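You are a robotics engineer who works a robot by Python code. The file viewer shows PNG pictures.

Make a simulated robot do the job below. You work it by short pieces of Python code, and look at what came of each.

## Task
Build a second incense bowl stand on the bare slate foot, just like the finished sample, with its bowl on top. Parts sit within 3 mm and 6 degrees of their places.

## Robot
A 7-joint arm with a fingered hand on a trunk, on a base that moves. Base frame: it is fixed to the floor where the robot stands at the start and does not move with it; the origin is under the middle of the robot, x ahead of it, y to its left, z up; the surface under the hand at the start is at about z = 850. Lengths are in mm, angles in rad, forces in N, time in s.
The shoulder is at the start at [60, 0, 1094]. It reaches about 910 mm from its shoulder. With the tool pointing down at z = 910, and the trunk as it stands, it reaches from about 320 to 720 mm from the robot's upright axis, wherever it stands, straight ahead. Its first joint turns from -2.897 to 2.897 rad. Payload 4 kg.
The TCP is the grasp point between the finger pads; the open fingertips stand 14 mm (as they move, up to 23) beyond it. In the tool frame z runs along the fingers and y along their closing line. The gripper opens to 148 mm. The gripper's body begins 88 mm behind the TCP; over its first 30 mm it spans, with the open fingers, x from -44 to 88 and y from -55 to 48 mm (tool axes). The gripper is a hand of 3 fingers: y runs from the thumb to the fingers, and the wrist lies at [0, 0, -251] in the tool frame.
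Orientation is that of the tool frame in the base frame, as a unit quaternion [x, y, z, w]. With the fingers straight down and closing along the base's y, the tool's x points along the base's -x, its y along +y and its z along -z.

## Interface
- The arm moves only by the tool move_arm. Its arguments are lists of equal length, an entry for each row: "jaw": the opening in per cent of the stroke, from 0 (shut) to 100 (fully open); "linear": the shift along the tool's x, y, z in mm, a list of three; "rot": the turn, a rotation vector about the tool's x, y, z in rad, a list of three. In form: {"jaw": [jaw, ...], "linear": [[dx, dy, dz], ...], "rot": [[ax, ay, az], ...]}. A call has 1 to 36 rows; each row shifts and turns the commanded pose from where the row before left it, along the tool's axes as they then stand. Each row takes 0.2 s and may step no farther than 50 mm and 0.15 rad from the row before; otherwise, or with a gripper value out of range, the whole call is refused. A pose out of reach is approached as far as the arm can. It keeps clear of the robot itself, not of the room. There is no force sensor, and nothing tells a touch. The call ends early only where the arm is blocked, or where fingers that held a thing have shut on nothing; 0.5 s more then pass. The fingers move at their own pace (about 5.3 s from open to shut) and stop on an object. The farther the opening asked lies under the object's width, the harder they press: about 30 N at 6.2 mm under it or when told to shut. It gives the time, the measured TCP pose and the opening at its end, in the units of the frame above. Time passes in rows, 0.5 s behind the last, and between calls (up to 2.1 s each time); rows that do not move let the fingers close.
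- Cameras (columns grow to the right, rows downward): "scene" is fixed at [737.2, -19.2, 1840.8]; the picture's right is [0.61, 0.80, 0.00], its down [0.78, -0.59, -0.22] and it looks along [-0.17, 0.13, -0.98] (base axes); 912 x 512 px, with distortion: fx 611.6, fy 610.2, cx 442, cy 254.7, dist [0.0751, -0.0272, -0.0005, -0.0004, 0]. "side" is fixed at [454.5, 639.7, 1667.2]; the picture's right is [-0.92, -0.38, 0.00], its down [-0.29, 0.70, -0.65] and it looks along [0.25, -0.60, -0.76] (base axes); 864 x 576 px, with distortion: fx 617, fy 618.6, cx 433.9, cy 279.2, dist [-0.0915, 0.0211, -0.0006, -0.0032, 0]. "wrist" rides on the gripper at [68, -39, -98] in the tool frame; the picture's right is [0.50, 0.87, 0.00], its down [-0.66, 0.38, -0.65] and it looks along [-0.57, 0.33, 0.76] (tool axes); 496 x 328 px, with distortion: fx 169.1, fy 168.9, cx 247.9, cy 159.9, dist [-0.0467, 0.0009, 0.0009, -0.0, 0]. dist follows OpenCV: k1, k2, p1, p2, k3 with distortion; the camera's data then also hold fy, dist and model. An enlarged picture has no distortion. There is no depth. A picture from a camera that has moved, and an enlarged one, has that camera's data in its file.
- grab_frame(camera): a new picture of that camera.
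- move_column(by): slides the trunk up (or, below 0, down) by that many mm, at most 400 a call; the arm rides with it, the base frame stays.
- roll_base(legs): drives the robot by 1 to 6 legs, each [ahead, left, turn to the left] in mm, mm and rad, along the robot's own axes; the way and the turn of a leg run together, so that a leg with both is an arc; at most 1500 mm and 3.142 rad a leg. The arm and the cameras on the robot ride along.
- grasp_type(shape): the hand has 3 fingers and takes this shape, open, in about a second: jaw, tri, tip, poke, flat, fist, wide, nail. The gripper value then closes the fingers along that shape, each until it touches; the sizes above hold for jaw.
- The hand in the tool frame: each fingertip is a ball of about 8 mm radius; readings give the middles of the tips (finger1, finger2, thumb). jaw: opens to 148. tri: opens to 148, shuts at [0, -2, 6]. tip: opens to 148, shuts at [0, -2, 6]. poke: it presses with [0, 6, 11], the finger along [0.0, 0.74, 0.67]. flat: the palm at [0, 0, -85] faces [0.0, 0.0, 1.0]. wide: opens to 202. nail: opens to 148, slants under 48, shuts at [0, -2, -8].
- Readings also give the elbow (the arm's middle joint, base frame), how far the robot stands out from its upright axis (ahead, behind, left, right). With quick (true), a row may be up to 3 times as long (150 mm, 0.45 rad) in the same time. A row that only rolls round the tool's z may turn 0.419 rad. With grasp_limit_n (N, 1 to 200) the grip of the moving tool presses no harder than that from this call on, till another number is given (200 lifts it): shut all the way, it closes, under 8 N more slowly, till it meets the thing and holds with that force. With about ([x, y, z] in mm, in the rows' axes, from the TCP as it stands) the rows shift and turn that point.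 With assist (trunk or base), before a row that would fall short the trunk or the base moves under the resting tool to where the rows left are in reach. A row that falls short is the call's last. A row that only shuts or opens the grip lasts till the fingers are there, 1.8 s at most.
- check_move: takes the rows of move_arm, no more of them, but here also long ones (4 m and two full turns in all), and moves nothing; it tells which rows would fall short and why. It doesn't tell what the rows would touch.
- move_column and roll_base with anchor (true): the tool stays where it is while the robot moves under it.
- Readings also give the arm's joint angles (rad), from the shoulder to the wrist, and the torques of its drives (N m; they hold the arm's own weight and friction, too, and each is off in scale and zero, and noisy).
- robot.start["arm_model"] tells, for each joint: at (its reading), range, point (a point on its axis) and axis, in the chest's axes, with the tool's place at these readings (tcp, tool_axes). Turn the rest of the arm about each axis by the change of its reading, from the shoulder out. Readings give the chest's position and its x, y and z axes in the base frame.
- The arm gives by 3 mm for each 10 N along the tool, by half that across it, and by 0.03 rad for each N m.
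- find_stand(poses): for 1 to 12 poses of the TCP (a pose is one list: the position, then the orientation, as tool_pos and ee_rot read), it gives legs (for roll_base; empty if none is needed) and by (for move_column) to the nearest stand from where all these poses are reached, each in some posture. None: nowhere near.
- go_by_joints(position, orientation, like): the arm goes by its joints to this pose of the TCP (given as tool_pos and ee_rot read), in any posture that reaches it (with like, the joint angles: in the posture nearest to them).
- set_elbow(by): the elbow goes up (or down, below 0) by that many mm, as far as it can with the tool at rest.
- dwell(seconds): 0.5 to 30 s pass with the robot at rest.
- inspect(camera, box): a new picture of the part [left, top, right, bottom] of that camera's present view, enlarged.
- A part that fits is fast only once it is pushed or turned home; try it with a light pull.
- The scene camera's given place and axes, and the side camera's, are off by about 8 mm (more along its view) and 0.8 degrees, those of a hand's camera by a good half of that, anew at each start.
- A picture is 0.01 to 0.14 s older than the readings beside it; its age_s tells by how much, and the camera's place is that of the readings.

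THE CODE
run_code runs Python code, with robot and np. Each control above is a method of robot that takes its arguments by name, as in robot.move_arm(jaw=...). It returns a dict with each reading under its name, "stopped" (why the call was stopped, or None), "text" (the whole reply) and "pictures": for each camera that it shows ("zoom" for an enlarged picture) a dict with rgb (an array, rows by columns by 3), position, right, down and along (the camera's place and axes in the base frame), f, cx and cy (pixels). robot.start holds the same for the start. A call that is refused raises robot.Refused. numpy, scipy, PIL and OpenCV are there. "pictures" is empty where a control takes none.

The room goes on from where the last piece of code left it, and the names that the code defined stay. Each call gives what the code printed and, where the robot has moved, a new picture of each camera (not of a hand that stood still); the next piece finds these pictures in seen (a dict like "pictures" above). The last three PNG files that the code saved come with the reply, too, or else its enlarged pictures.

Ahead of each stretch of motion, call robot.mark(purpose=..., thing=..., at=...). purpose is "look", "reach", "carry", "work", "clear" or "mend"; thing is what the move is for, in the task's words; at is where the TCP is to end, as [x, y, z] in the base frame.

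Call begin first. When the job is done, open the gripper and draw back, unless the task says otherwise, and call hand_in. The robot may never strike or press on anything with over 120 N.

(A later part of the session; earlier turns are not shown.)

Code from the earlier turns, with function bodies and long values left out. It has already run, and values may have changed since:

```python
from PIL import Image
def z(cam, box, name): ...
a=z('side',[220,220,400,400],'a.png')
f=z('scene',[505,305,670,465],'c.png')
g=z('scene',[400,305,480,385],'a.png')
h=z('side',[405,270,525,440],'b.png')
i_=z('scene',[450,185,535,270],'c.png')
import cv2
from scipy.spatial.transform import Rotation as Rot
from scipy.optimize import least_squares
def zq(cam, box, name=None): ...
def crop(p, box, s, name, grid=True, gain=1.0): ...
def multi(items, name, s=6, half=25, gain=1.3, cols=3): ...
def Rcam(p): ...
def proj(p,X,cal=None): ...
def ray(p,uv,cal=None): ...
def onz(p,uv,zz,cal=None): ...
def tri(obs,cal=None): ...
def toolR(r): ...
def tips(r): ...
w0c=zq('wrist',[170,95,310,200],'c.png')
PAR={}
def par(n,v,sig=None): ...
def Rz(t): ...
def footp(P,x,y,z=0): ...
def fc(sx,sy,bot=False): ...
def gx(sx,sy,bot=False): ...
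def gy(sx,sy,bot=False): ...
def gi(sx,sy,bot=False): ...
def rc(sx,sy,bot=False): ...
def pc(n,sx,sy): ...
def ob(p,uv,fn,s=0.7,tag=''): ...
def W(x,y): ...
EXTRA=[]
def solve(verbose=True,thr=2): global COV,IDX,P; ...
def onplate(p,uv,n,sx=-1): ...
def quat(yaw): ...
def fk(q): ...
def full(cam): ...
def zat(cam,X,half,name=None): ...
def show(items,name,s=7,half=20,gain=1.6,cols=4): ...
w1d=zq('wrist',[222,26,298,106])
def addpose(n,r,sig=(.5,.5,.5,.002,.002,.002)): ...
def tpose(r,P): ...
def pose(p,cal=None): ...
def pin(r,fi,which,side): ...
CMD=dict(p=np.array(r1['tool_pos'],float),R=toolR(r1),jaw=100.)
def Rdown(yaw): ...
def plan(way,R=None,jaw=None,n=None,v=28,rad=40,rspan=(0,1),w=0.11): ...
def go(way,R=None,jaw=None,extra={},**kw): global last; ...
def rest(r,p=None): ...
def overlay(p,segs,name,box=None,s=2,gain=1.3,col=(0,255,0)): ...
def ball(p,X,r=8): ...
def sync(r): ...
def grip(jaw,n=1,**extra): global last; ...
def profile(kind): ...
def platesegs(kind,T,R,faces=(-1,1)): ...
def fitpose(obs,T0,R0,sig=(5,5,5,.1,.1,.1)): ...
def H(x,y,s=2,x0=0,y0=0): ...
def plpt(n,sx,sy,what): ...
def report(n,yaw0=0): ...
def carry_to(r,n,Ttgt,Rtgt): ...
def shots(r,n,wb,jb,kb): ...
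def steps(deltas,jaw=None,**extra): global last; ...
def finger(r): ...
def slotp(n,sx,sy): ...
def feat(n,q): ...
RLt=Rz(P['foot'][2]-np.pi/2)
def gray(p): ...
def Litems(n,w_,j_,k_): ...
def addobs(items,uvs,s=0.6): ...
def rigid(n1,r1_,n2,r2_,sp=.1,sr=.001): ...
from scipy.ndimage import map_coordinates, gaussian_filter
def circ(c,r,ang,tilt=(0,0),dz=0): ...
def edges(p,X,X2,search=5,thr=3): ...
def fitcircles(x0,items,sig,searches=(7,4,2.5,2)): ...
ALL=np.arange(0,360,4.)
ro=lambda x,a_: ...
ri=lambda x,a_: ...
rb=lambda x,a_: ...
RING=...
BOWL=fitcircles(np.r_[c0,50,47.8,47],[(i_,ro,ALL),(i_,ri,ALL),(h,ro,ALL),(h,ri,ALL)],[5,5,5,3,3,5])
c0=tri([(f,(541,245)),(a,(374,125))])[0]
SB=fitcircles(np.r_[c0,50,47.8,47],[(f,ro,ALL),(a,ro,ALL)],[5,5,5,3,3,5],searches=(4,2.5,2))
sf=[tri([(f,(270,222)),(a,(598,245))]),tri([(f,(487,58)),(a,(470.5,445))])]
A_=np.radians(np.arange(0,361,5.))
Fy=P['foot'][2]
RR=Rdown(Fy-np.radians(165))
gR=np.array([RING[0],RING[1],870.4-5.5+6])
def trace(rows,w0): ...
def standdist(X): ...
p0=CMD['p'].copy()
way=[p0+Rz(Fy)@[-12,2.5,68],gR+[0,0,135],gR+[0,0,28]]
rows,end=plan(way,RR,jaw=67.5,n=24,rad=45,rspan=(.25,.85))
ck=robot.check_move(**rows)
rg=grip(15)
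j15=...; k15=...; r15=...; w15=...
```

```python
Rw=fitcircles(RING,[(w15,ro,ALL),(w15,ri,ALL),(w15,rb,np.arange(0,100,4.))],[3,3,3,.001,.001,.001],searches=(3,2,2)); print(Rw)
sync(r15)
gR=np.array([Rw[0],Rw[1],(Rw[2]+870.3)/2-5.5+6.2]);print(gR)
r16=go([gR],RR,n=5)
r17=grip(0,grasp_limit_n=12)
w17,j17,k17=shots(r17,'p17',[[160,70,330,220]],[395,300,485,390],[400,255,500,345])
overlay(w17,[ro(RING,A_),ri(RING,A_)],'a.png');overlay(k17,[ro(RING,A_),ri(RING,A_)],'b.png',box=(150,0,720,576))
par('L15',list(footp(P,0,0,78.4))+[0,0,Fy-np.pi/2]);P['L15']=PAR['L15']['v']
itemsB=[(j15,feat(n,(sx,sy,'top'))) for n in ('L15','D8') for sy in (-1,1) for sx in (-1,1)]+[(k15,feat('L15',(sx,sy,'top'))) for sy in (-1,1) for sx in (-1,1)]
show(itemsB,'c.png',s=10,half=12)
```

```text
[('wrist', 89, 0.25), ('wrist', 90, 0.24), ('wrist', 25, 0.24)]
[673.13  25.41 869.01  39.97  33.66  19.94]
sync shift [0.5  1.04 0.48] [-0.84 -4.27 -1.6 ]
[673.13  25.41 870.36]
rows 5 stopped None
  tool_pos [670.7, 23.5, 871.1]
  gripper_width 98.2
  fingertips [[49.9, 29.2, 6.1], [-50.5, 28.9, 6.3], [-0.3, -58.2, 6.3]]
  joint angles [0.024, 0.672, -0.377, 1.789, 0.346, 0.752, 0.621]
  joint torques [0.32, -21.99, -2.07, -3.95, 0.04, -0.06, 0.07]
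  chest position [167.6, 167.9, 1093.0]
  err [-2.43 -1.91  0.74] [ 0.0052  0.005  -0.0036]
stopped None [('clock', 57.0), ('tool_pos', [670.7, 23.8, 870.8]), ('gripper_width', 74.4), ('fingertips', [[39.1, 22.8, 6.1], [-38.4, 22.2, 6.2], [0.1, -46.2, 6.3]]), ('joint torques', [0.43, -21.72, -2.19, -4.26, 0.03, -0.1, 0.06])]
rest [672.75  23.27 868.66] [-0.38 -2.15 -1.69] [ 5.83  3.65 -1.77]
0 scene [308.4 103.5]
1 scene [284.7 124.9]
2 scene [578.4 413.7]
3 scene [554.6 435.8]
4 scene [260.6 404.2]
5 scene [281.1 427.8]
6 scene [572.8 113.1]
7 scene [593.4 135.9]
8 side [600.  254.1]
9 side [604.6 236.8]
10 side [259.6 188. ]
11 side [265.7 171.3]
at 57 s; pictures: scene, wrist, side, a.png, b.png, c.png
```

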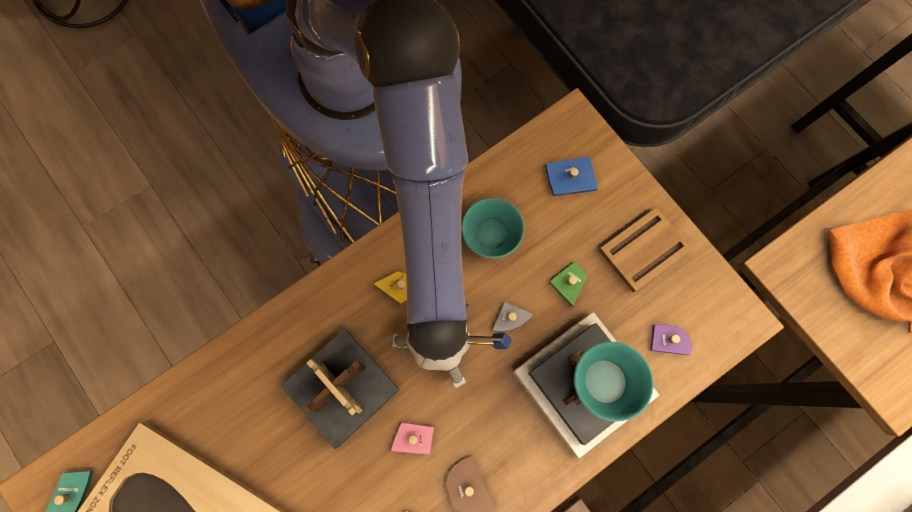

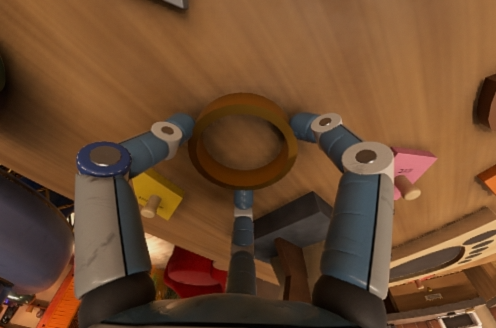

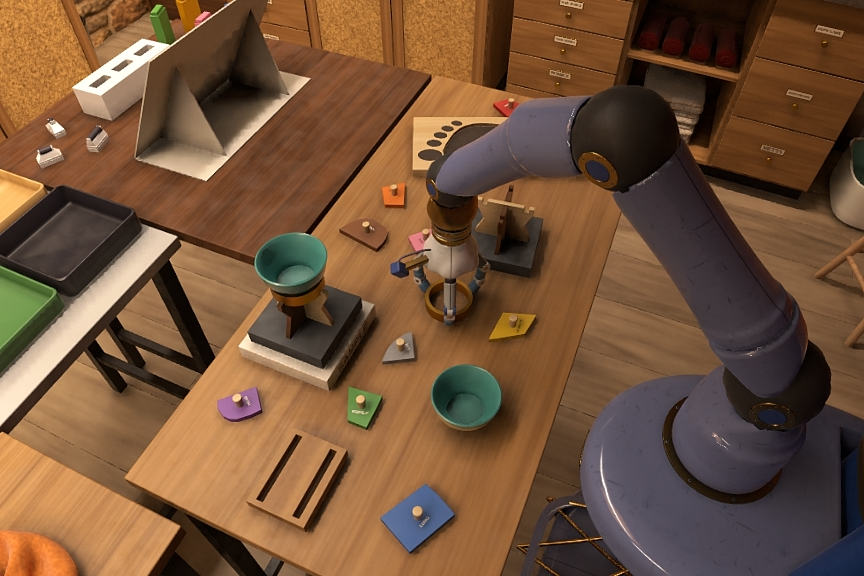

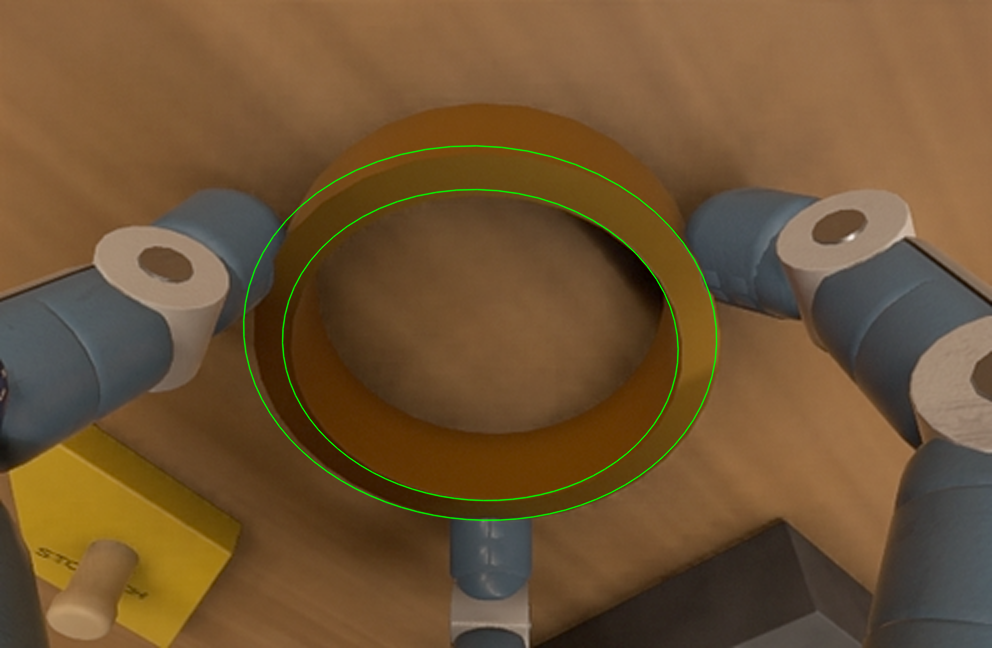

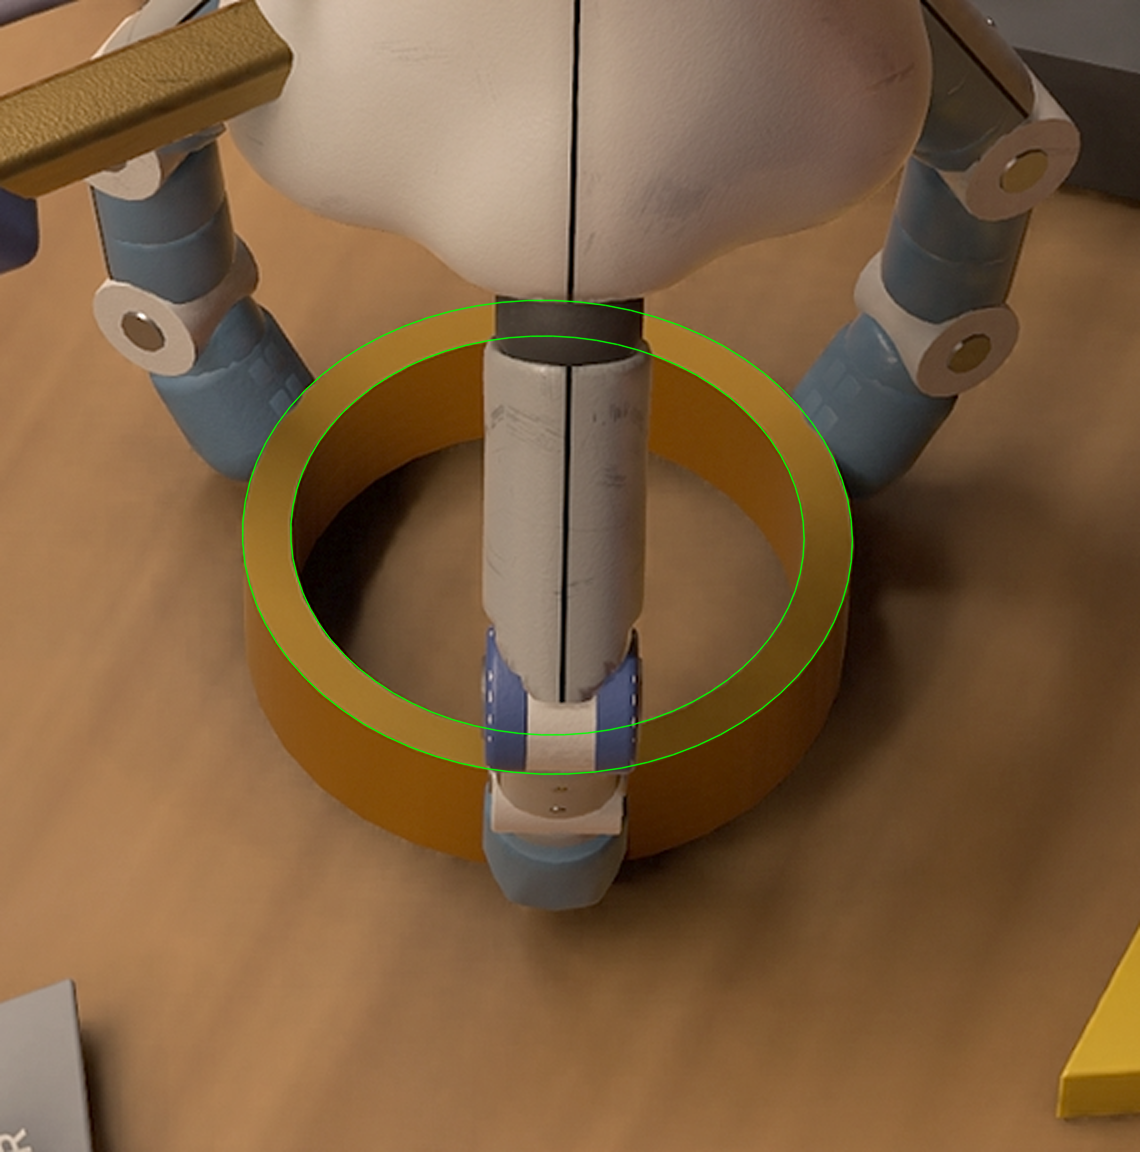

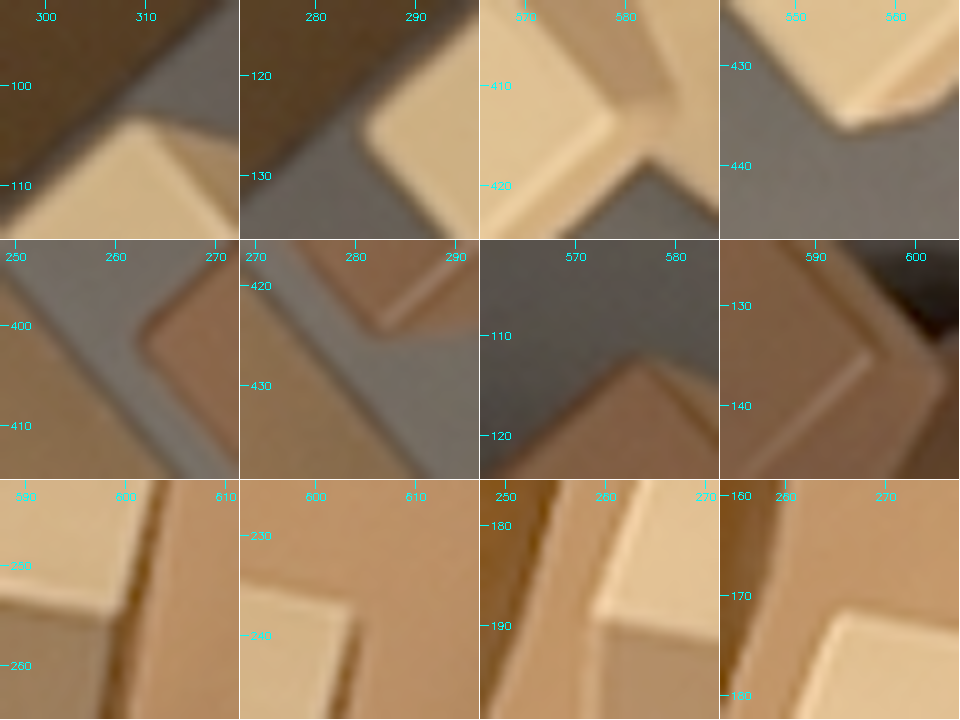

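```python
Rw=fitcircles(RING,[(w17,ro,ALL),(w17,ri,ALL),(w17,rb,np.arange(10,90,4.))],[3,3,3,.001,.001,.001],searches=(6,3,2,2))
Tt,Rt=tpose(r17,P); inh=Rt.T@(Rw[:3]-Tt);print(inh)
Tn=footp(P,0,0,78.4+20+6)-RR@inh
robot.mark(purpose='carry',thing='ring into the notches of the two plates',at=list(Tn-[0,0,14]))
way=[np.r_[CMD['p'][:2],1005],Tn+[0,0,26],Tn]
rows,_=plan(way,RR,n=20,rad=55)
print(min(standdist(circ(p+[0,0,-20],40,A_)).min()+8 for p,R,w_,tp in trace(rows,76)))
r18=go(way,RR,n=20,rad=55)
w18,w18b,j18,k18=shots(r18,'p18',[[160,70,330,220],[170,2,320,140]],[292,342,388,438],[458,158,554,254])
crop(w18,(80,0,420,300),3,'a.png',gain=1.6);crop(k18,(200,40,680,480),2,'b.png',gain=1.6);crop(j18,(300,60,700,460),2,'c.png',gain=1.6)
```

```text
[('wrist', 89, 0.23), ('wrist', 87, 0.25), ('wrist', 20, 0.22)]
[ 1.01 -0.24  0.12]
6.118027462193794
rows 20 stopped None
  tool_pos [631.9, -142.8, 982.2]
  gripper_width 73.5
  fingertips [[39.1, 22.8, 6.1], [-37.4, 21.8, 6.0], [-0.6, -45.4, 6.1]]
  joint angles [0.3, 0.611, -0.504, 1.522, 0.309, 1.091, 0.335]
  joint torques [0.56, -22.8, -2.76, -5.84, -0.01, -0.07, 0.05]
  chest position [167.7, 167.9, 1092.9]
  err [-0.64 -3.48  0.59] [-0.005   0.0052 -0.0056]
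rest [ 633.13 -142.14  980.34] [ 0.59 -2.82 -1.27] [-3.29  1.97 -1.47]
at 61 s; pictures: scene, wrist, side, a.png, b.png, c.png
```

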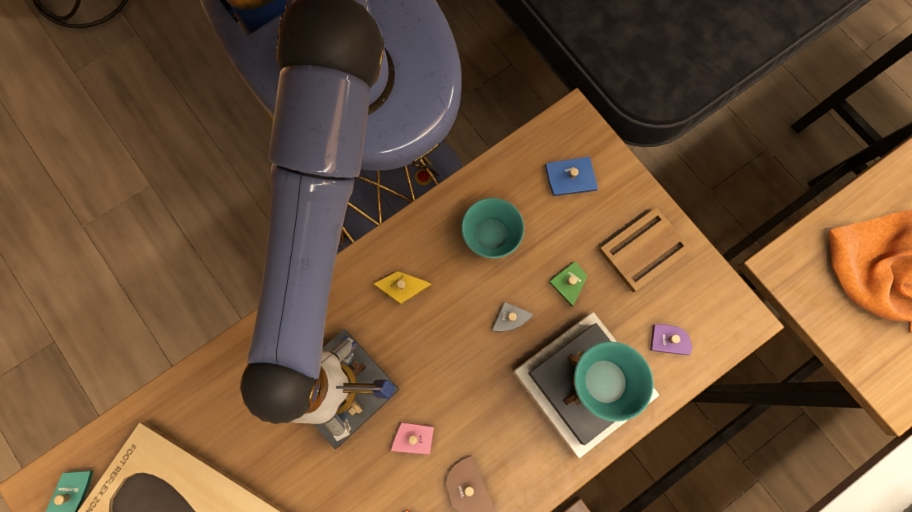

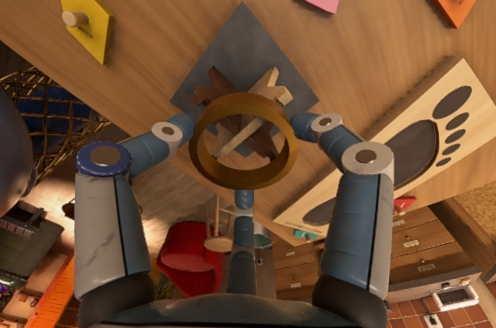

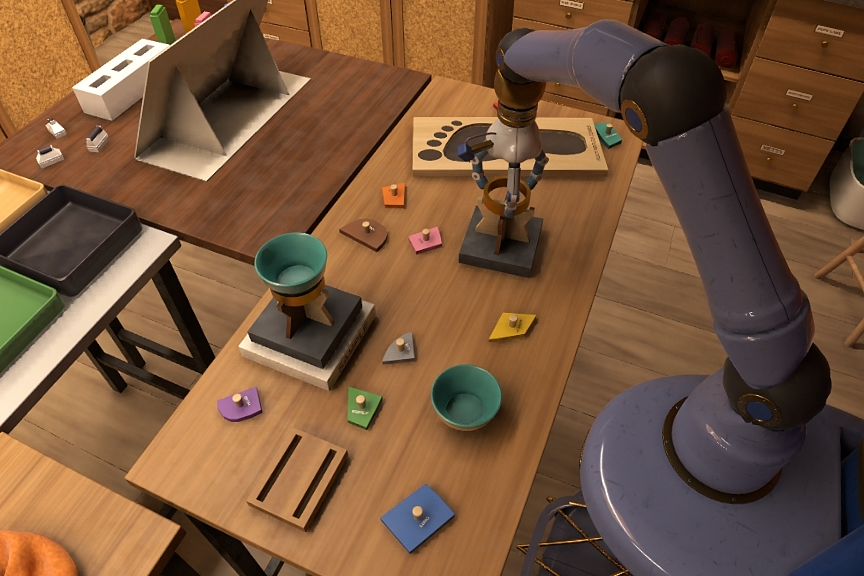

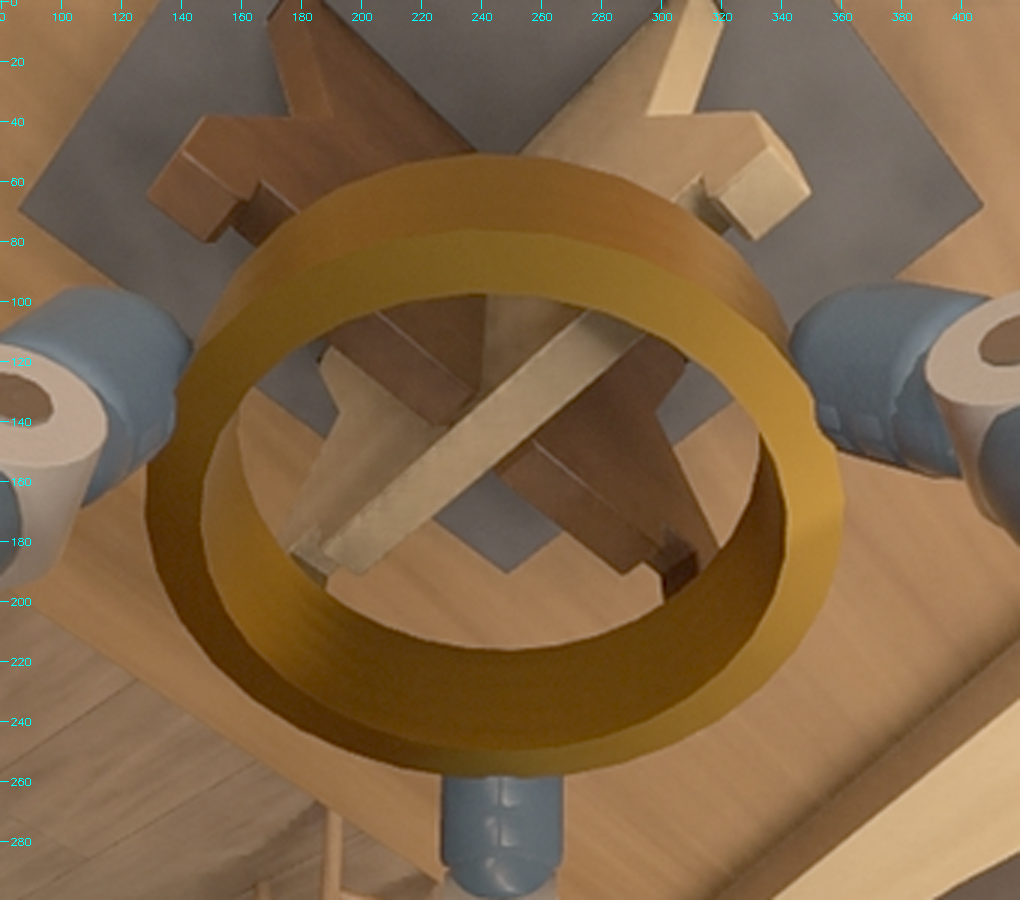

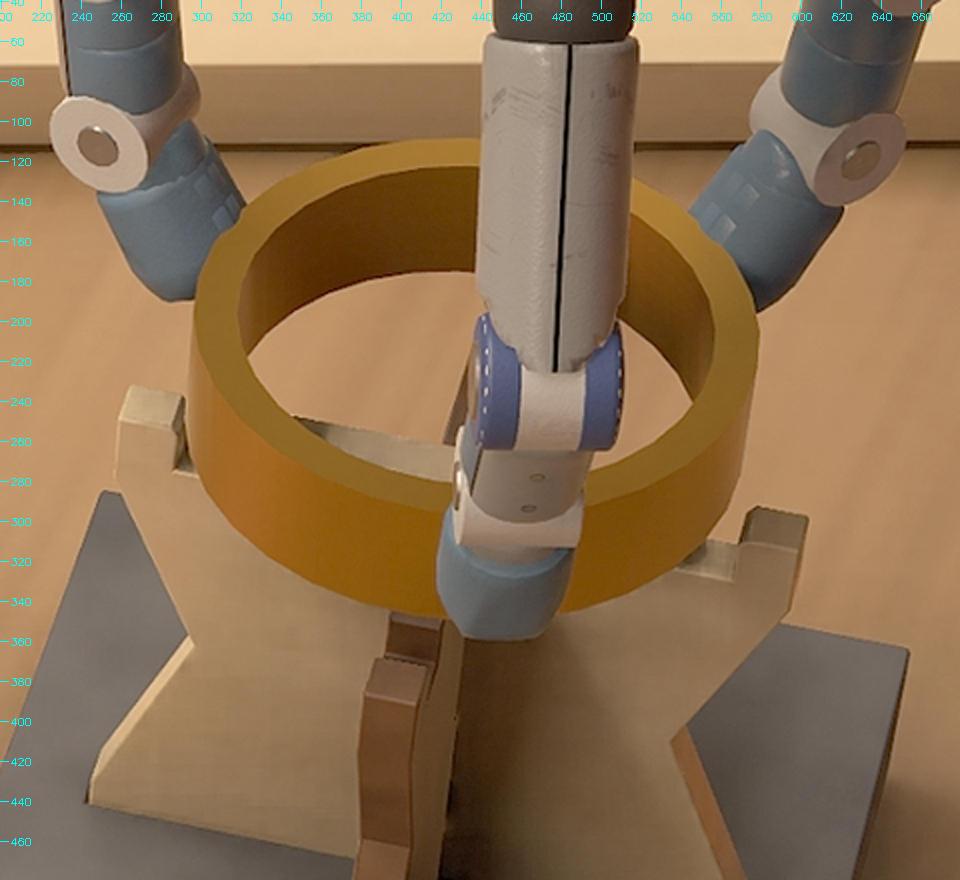

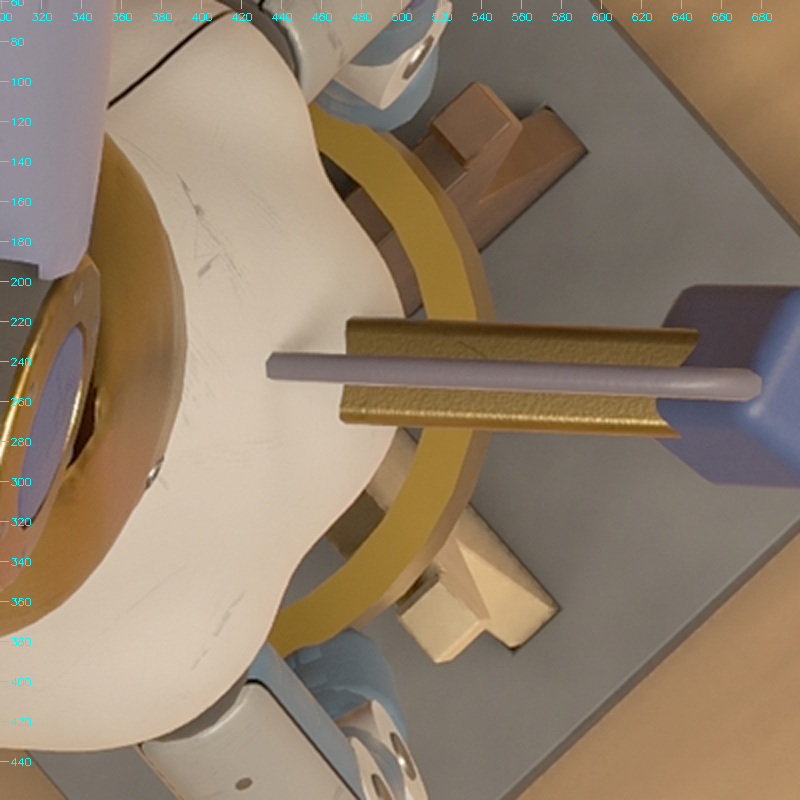

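```python
par('D15',P['D8']);P['D15']=P['D8'].copy()
itemsB=[(j15,feat(n,(sx,sy,'top'))) for n in ('L15','D15') for sy in (-1,1) for sx in (-1,1)]+[(k15,feat('L15',(sx,sy,'top'))) for sy in (-1,1) for sx in (-1,1)]
addobs(itemsB,[(308.8,103),(284.6,125),(579.2,413.5),(554.8,436.6),(261.8,401.6),(282.3,425.5),(576.4,112),(596,134.8),(599.3,254.6),(603.8,237),(258.7,188.7),(265,171.6)])
for n,y0 in (('L15',-np.pi/2),('D15',0)): EXTRA.append(lambda P,n=n,y0=y0: Rot.from_matrix(Rz(-P['foot'][2]-y0)@Rot.from_rotvec(P[n][3:]).as_matrix()).as_rotvec()[:2]/.002)
for (x,y),fn in [((17,208),fc(-1,1)),((985,205),fc(1,-1)),((508,574),fc(-1,-1)),((181,150),feat('D15',(1,1,'top'))),((146,195),feat('D15',(-1,1,'top'))),((772,142),feat('L15',(-1,1,'top'))),((812,192),feat('L15',(1,1,'top'))),((646,115),feat('L15',(-1,1,'waist')))]: ob(w18,H(x,y,3,80),fn,0.6)
solve(False,thr=2.8);report('L15',-np.pi/2);report('D15');print(P['p18']*[1,1,1,1e3,1e3,1e3])
to=lambda x,a_:circ(x[:3],x[5],a_,x[3:5]); ti=lambda x,a_:circ(x[:3],x[6],a_,x[3:5]); bo=lambda x,a_:circ(x[:3],x[5],a_,x[3:5],-x[7]); bi=lambda x,a_:circ(x[:3],x[6],a_,x[3:5],-x[7])
def ar(*q): return np.concatenate([np.arange(q[i],q[i+1],3.) for i in range(0,len(q),2)])
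def ringfit(r,w_,j_,k_,c=None):
    Tt,Rt=tpose(r,P); c=Tt+Rt@inh if c is None else c
    it=[(w_,to,ALL),(w_,ti,ALL),(w_,bo,ar(5,95)),(w_,bi,ar(150,310)),(k_,to,ar(-70,80,125,250)),(k_,ti,ar(-70,80,125,250)),(k_,bo,ar(30,90,130,180)),(k_,bi,ar(290,340)),(j_,to,ar(-5,40,70,105)),(j_,ti,ar(-5,35,70,105))]
    x=fitcircles(np.r_[c,0,0,39.9,33.7,19.9],it,[5,5,5,.1,.1,1,1,1],searches=(6,4,2.5,2))
    Rf=Rz(P['foot'][2]);print('ring in foot frame',Rf.T@(x[:3]-footp(P,0,0)),'tilt deg',np.degrees(x[3:5]),x[5:],'in hand',Rt.T@(x[:3]-Tt)); return x
X18=ringfit(r18,w18,j18,k18)
overlay(k18,[q(X18,A_) for q in (to,ti,bo,bi)],'a.png',box=(200,40,680,480));
```

```text
res 284 wrist [346.2 227. ] [1.61 0.51] 
cost 174.39553285723264 305
top [ 0.1   0.05 78.3 ] rot deg [-0.02  0.04 -0.01]
 bottom -1 [-49.81   0.03 -10.09]
 bottom 0 [  0.04   0.02 -10.12]
 bottom 1 [ 49.9    0.02 -10.15]
top [-0.11  0.15 78.48] rot deg [-0.01 -0.    0.24]
 bottom -1 [  0.11 -49.73  -9.93]
 bottom 0 [-0.1   0.13 -9.94]
 bottom 1 [-0.31 49.98 -9.95]
[-0.39  1.11  0.5   0.27  0.47 -0.27]
[('wrist', 84, 0.26), ('wrist', 88, 0.26), ('wrist', 30, 0.37), ('wrist', 52, 0.24), ('side', 86, 0.26), ('side', 87, 0.24), ('side', 37, 0.25), ('side', 17, 0.23), ('scene', 27, 0.24), ('scene', 26, 0.25)]
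ring in foot frame [  0.66  -1.64 104.01] tilt deg [-0.39 -0.01] [39.88 33.65 19.95] in hand [ 1.63  0.03 -0.17]
at 61 s; pictures: a.png
```

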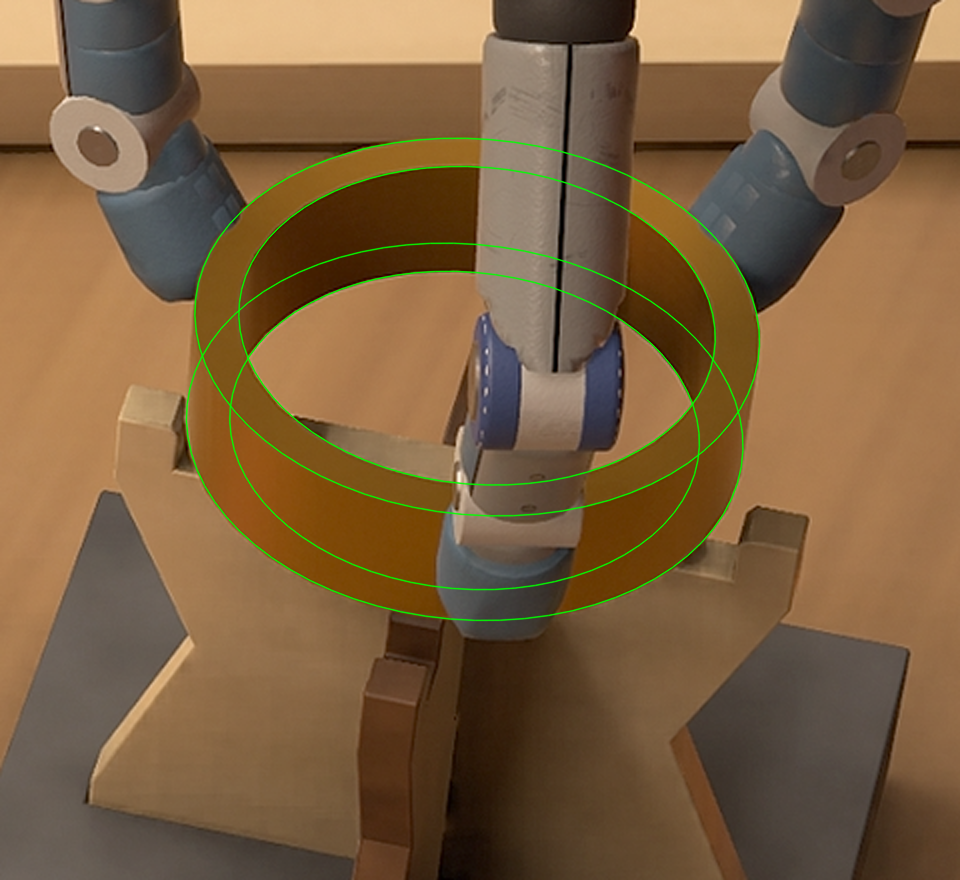

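```python
sync(r18); Rf=Rz(P['foot'][2])
dxy=Rf@[-0.56,1.8,0]
r19=steps([dxy*.3+[0,0,-.8],dxy*.45+[0,0,-1.8],dxy*.25+[0,0,-1.7]])
def ringfixed(c):
    j_=zq('scene',[292,342,388,438]);k_=zq('side',[458,158,554,254])
    it=[(k_,to,ar(-70,80,125,250)),(k_,ti,ar(-70,80,125,250)),(k_,bo,ar(30,85,130,170)),(k_,bi,ar(290,340)),(j_,to,ar(-5,40,70,105)),(j_,ti,ar(-5,35,70,105))]
    x=fitcircles(np.r_[c,0,0,39.88,33.65,19.95],it,[5,5,5,.1,.1,.01,.01,.01],searches=(6,4,2.5,2))
    o=Rf.T@(x[:3]-footp(P,0,0));print('ring in foot frame',o,'tilt deg',np.degrees(x[3:5])); return x,o,j_,k_
X19,o,j19,k19=ringfixed(footp(P,.1,.15,99.7))
if np.hypot(o[0]-.1,o[1]-.15)<1.3:
    dxy=Rf@[.1-o[0],.15-o[1],0]; dz=o[2]-90.4+.4-.8
    r20=steps([dxy+[0,0,-.8]]+[[0,0,-dz*q] for q in (.13,.2,.25,.22,.14,.06)])
    X19,o,j19,k19=ringfixed(footp(P,.1,.15,90.4))
overlay(k19,[],'a.png',box=(200,60,680,500));crop(j19,(300,60,700,460),2,'b.png',gain=1.6);w20=zq('wrist',[160,60,330,210]);crop(w20,(80,0,420,320),3,'c.png',gain=1.6)
```

```text
sync shift [ 0.21 -1.71 -0.78] [-3.02  2.44 -1.74]
stopped None [('clock', 62.1), ('tool_pos', [631.6, -140.0, 977.6]), ('gripper_width', 73.5), ('fingertips', [[39.1, 22.8, 6.1], [-37.4, 21.8, 6.0], [-0.6, -45.4, 6.1]]), ('joint torques', [0.09, -23.19, -2.99, -5.61, -0.02, -0.06, 0.08])] err [-0.4  -0.7   1.07]
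[('side', 85, 0.24), ('side', 87, 0.01), ('side', 33, 0.25), ('side', 17, 0.24), ('scene', 27, 0.24), ('scene', 26, 0.25)]
ring in foot frame [ 0.26  0.68 99.67] tilt deg [-0.41 -0.11]
stopped None [('clock', 63.7), ('tool_pos', [630.5, -139.7, 969.2]), ('gripper_width', 73.5), ('fingertips', [[39.1, 22.8, 6.1], [-37.4, 21.8, 6.0], [-0.6, -45.4, 6.1]]), ('joint torques', [0.63, -22.41, -2.87, -5.73, 0.05, -0.07, 0.06])] err [-1.39  0.15  2.34]
[('side', 84, 0.24), ('side', 88, 0.01), ('side', 33, 0.25), ('side', 17, 0.01), ('scene', 27, 0.25), ('scene', 26, 0.25)]
ring in foot frame [-0.18  0.13 90.73] tilt deg [-0.43 -0.09]
at 64 s; pictures: scene, wrist, side, a.png, b.png, c.png
```

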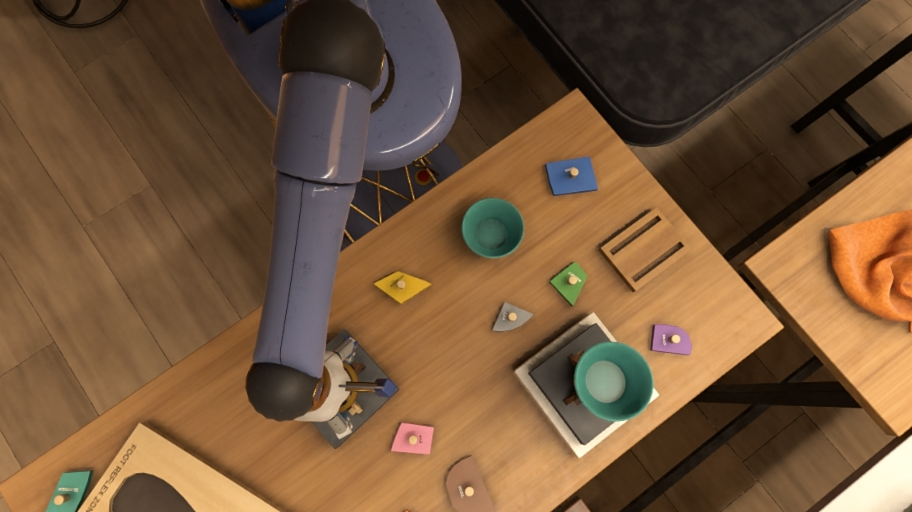

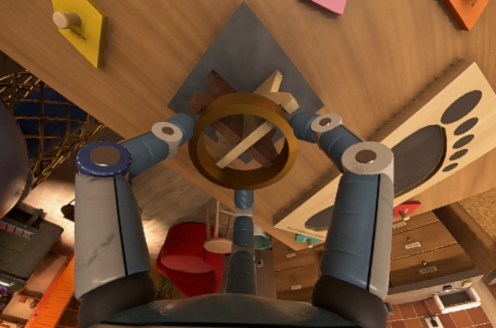

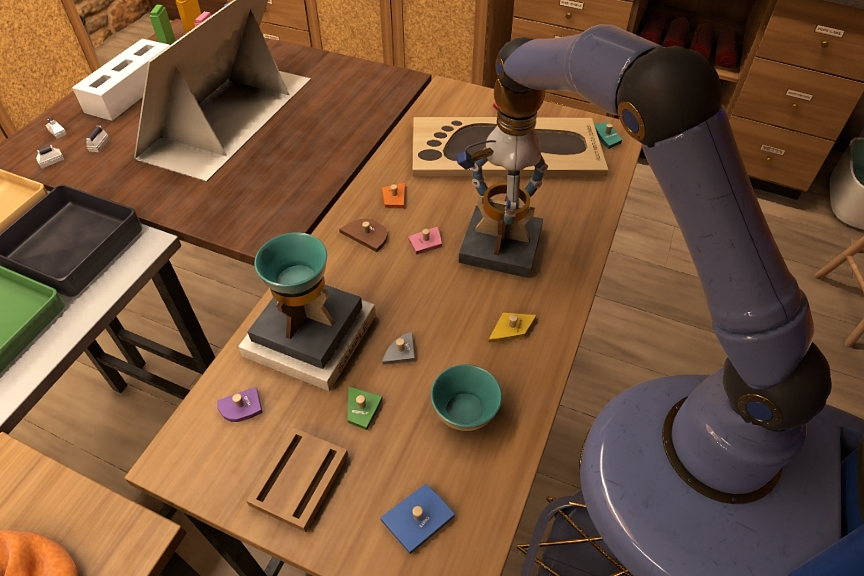

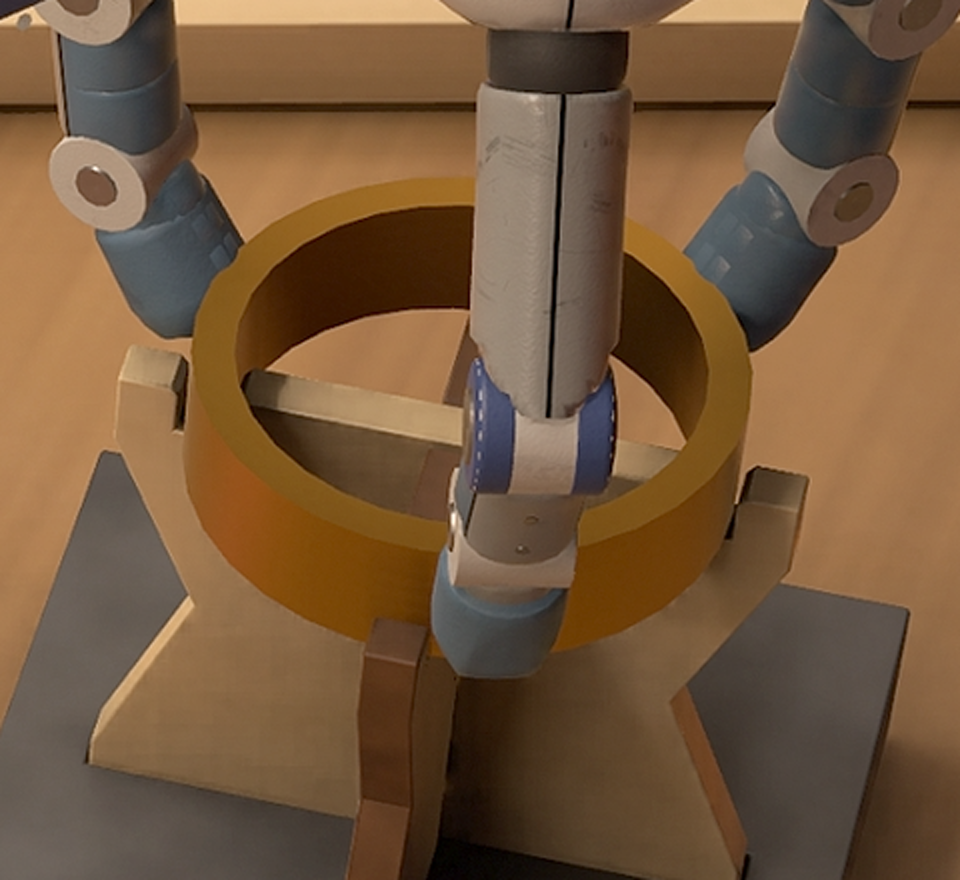

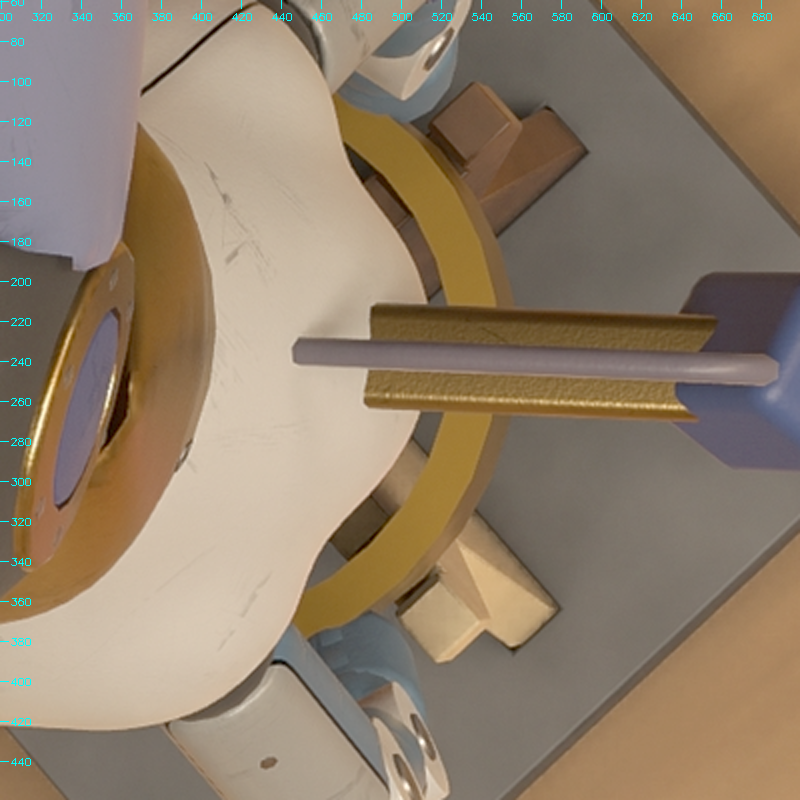

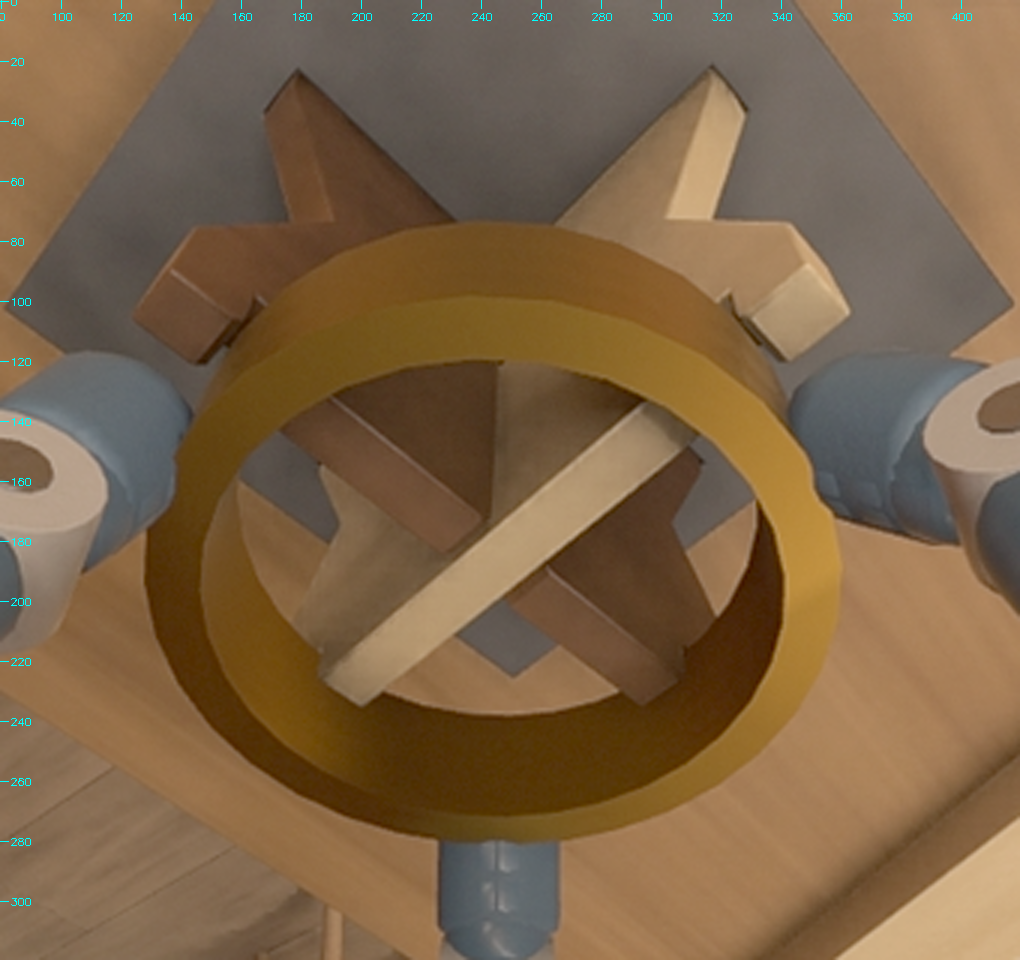

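```python
gB=np.array([BOWL[0]-.3,BOWL[1],898.3-12+6.2])
way=[CMD['p']+[0,0,55],gB+[0,0,110],gB]
rows,end=plan(way,RR,jaw=84,n=22,rad=50)
for p,R,w_,tp in trace(rows,92)[:12]: print(p.round(),round(w_),standdist(tp).round(1))
ck=robot.check_move(**rows);print(ck['text'])
if 'every row' in ck['text']:
    robot.mark(purpose='clear',thing='ring on the two plates',at=list(way[0]))
    grip(62)
    robot.mark(purpose='reach',thing='bowl',at=list(gB))
    r21=go(way,RR,jaw=84,n=22,rad=50)
    w21,j21,k21=shots(r21,'p21',[[130,60,360,240]],[450,185,535,270],[410,330,525,440])
    Bw=fitcircles(np.r_[BOWL[:3],50.9,48.9,47],[(w21,ro,ar(120,350))],[3,3,3,.001,.001,.001],searches=(6,3,2,2));print(Bw,Bw[:3]-r21['tool_pos'])
    overlay(w21,[ro(Bw,A_)],'a.png');overlay(k21,[],'b.png',s=1)
    X21,o,j21f,k21f=ringfixed(footp(P,.1,.15,90.4))
```

```text
[ 632. -140.  968.] 98 [ 6.5  5.7 76.6]
[ 632. -140.  973.] 103 [10.7  9.9 81.7]
[ 632. -140.  985.] 109 [21.3 20.7 94.3]
[ 631. -137. 1006.] 114 [ 40.9  38.8 114.5]
[ 628. -115. 1018.] 120 [ 63.6  50.2 127.1]
[ 623.  -86. 1019.] 124 [ 68.7  49.8 127.7]
[ 619.  -57. 1017.] 124 [ 68.6  55.7 126.1]
[ 614.  -28. 1016.] 124 [ 69.6  72.6 124.8]
[ 609.    1. 1014.] 124 [ 79.3  95.2 125.9]
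[ 605.   30. 1012.] 124 [ 96.6 120.5 133.2]
[ 600.   59. 1011.] 124 [118.4 147.3 145.8]
[ 595.   88. 1009.] 124 [142.8 174.8 162.6]
every row is in reach
fingertips at the last pose, as now bent (base frame): [[621.0, 200.0, 889.0], [549.0, 173.0, 889.0], [560.0, 249.0, 889.0]]
stopped None [('clock', 64.9), ('tool_pos', [630.6, -139.8, 968.8]), ('gripper_width', 90.9), ('fingertips', [[46.5, 26.3, 6.1], [-46.3, 27.7, 6.3], [0.1, -54.1, 5.8]]), ('joint torques', [0.19, -21.55, -2.75, -4.96, -0.03, -0.03, 0.09])]
rows 22 stopped None
  tool_pos [576.7, 204.8, 895.1]
  gripper_width 124.4
  fingertips [[60.9, 35.4, 5.5], [-61.8, 35.6, 6.0], [-0.2, -70.4, 5.8]]
  joint angles [-0.36, 0.349, -0.279, 2.238, 0.178, 0.576, 1.154]
  joint torques [0.27, -15.29, 0.18, -3.8, 0.17, 0.16, 0.0]
  chest position [167.5, 167.9, 1092.8]
  err [ 0.44 -1.37  2.6 ] [ 0.      0.     -0.0056]
rest [576.38 206.63 894.13] [0.11 0.46 1.63] [ 3.75 -1.57 -3.13]
[('wrist', 7, 0.14)]
[578.56 203.34 897.45  50.9   48.9   47.  ] [ 2.18 -3.29  3.32]
[('side', 89, 0.24), ('side', 91, 0.01), ('side', 20, 0.25), ('side', 17, 0.24), ('scene', 27, 0.25), ('scene', 26, 0.25)]
ring in foot frame [-0.06 -0.09 90.33] tilt deg [ 0.   -0.15]
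at 70 s; pictures: scene, wrist, side, a.png, b.png
```

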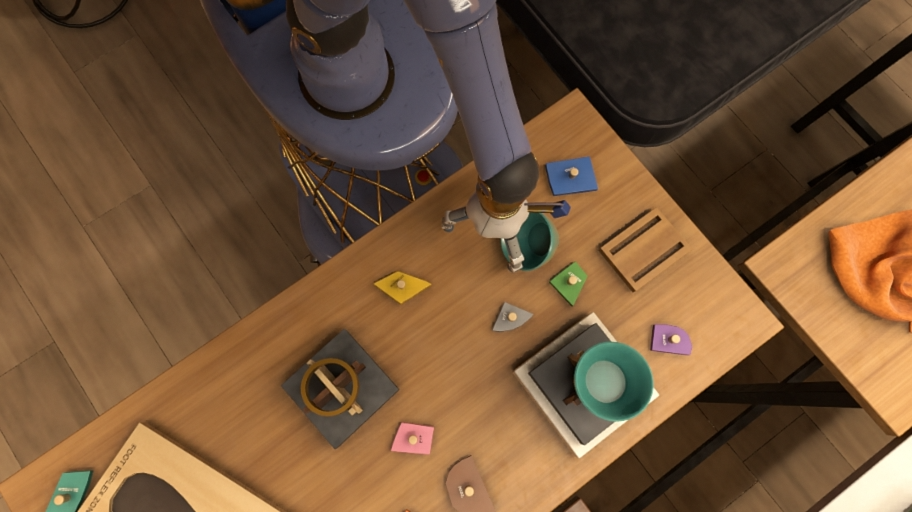

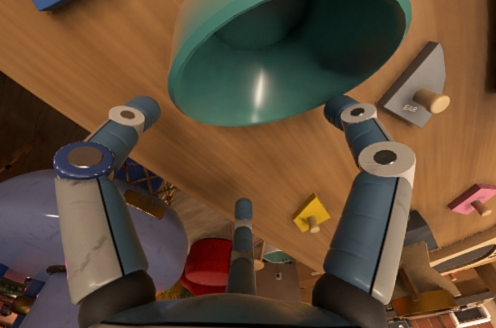

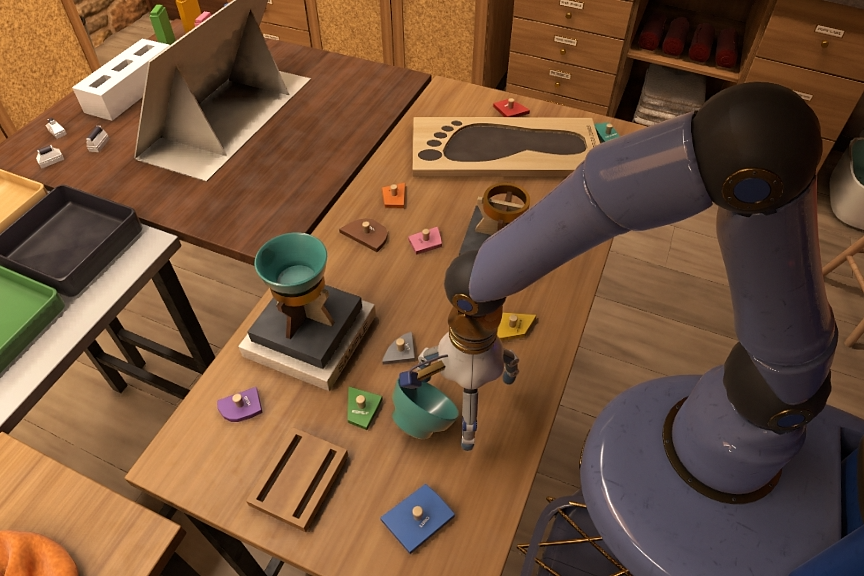

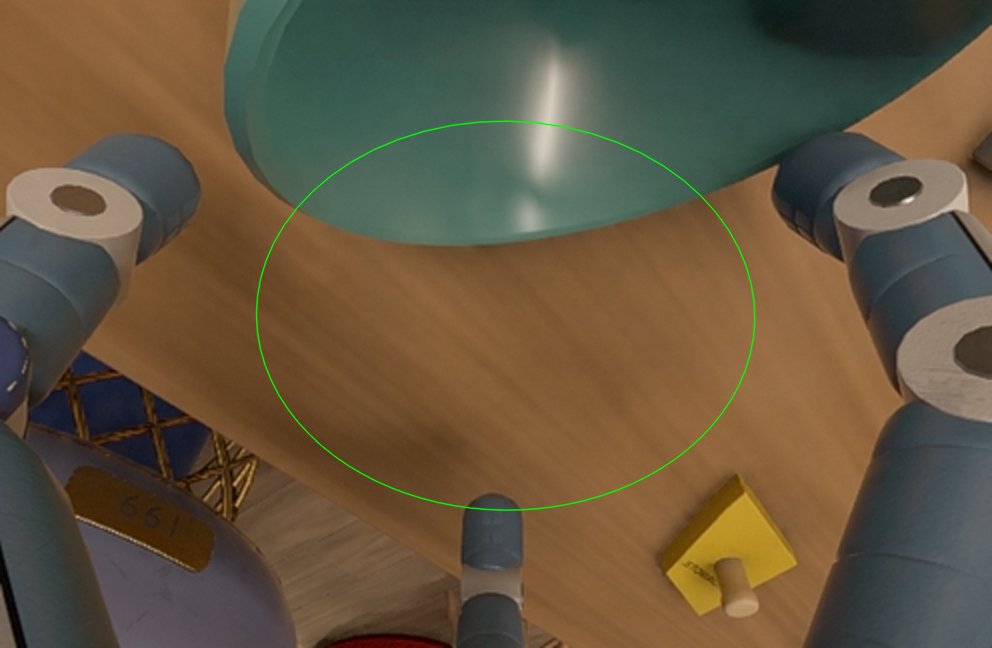

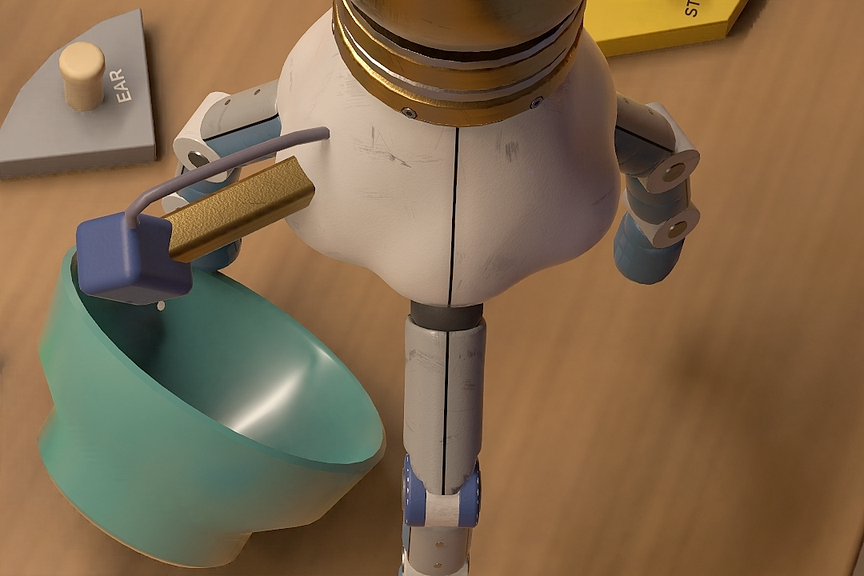

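```python
print(r21['text'])
wa=full('wrist');Image.fromarray(cv2.resize(wa['rgb'],None,fx=2,fy=2)).save('a.png')
kb=zq('side',[365,335,525,465],'b.png'); jb=zq('scene',[440,175,600,300],'c.png')
for p,R,w_,tp in []: pass
```

```text
clock: 70.4
tool_pos: [576.7, 204.8, 895.1]
ee_rot: [0.984, 0.179, 0.0, 0.0]
gripper_width: 124.4
shape: jaw
fingertips: [[60.9, 35.4, 5.5], [-61.8, 35.6, 6.0], [-0.2, -70.4, 5.8]]
joint angles: [-0.36, 0.349, -0.279, 2.238, 0.178, 0.576, 1.154]
joint torques: [0.27, -15.29, 0.18, -3.8, 0.17, 0.16, 0.0]
elbow: [370.6, 208.4, 1397.8]
joints allow a turn about the tool's z of: [2.793, -5.411]
trunk travel left (down, up): [-529.0, 61.0]
robot x, y, heading: [168.2, 169.0, -0.01]
stands out: [493.0, 326.0, 311.0, 299.0]
chest position: [167.5, 167.9, 1092.8]
chest axes: [[1.0, -0.0041, 0.0], [0.0041, 1.0, 0.0001], [0.0, -0.0001, 1.0]]
at 70 s; pictures: a.png, b.png, c.png
```

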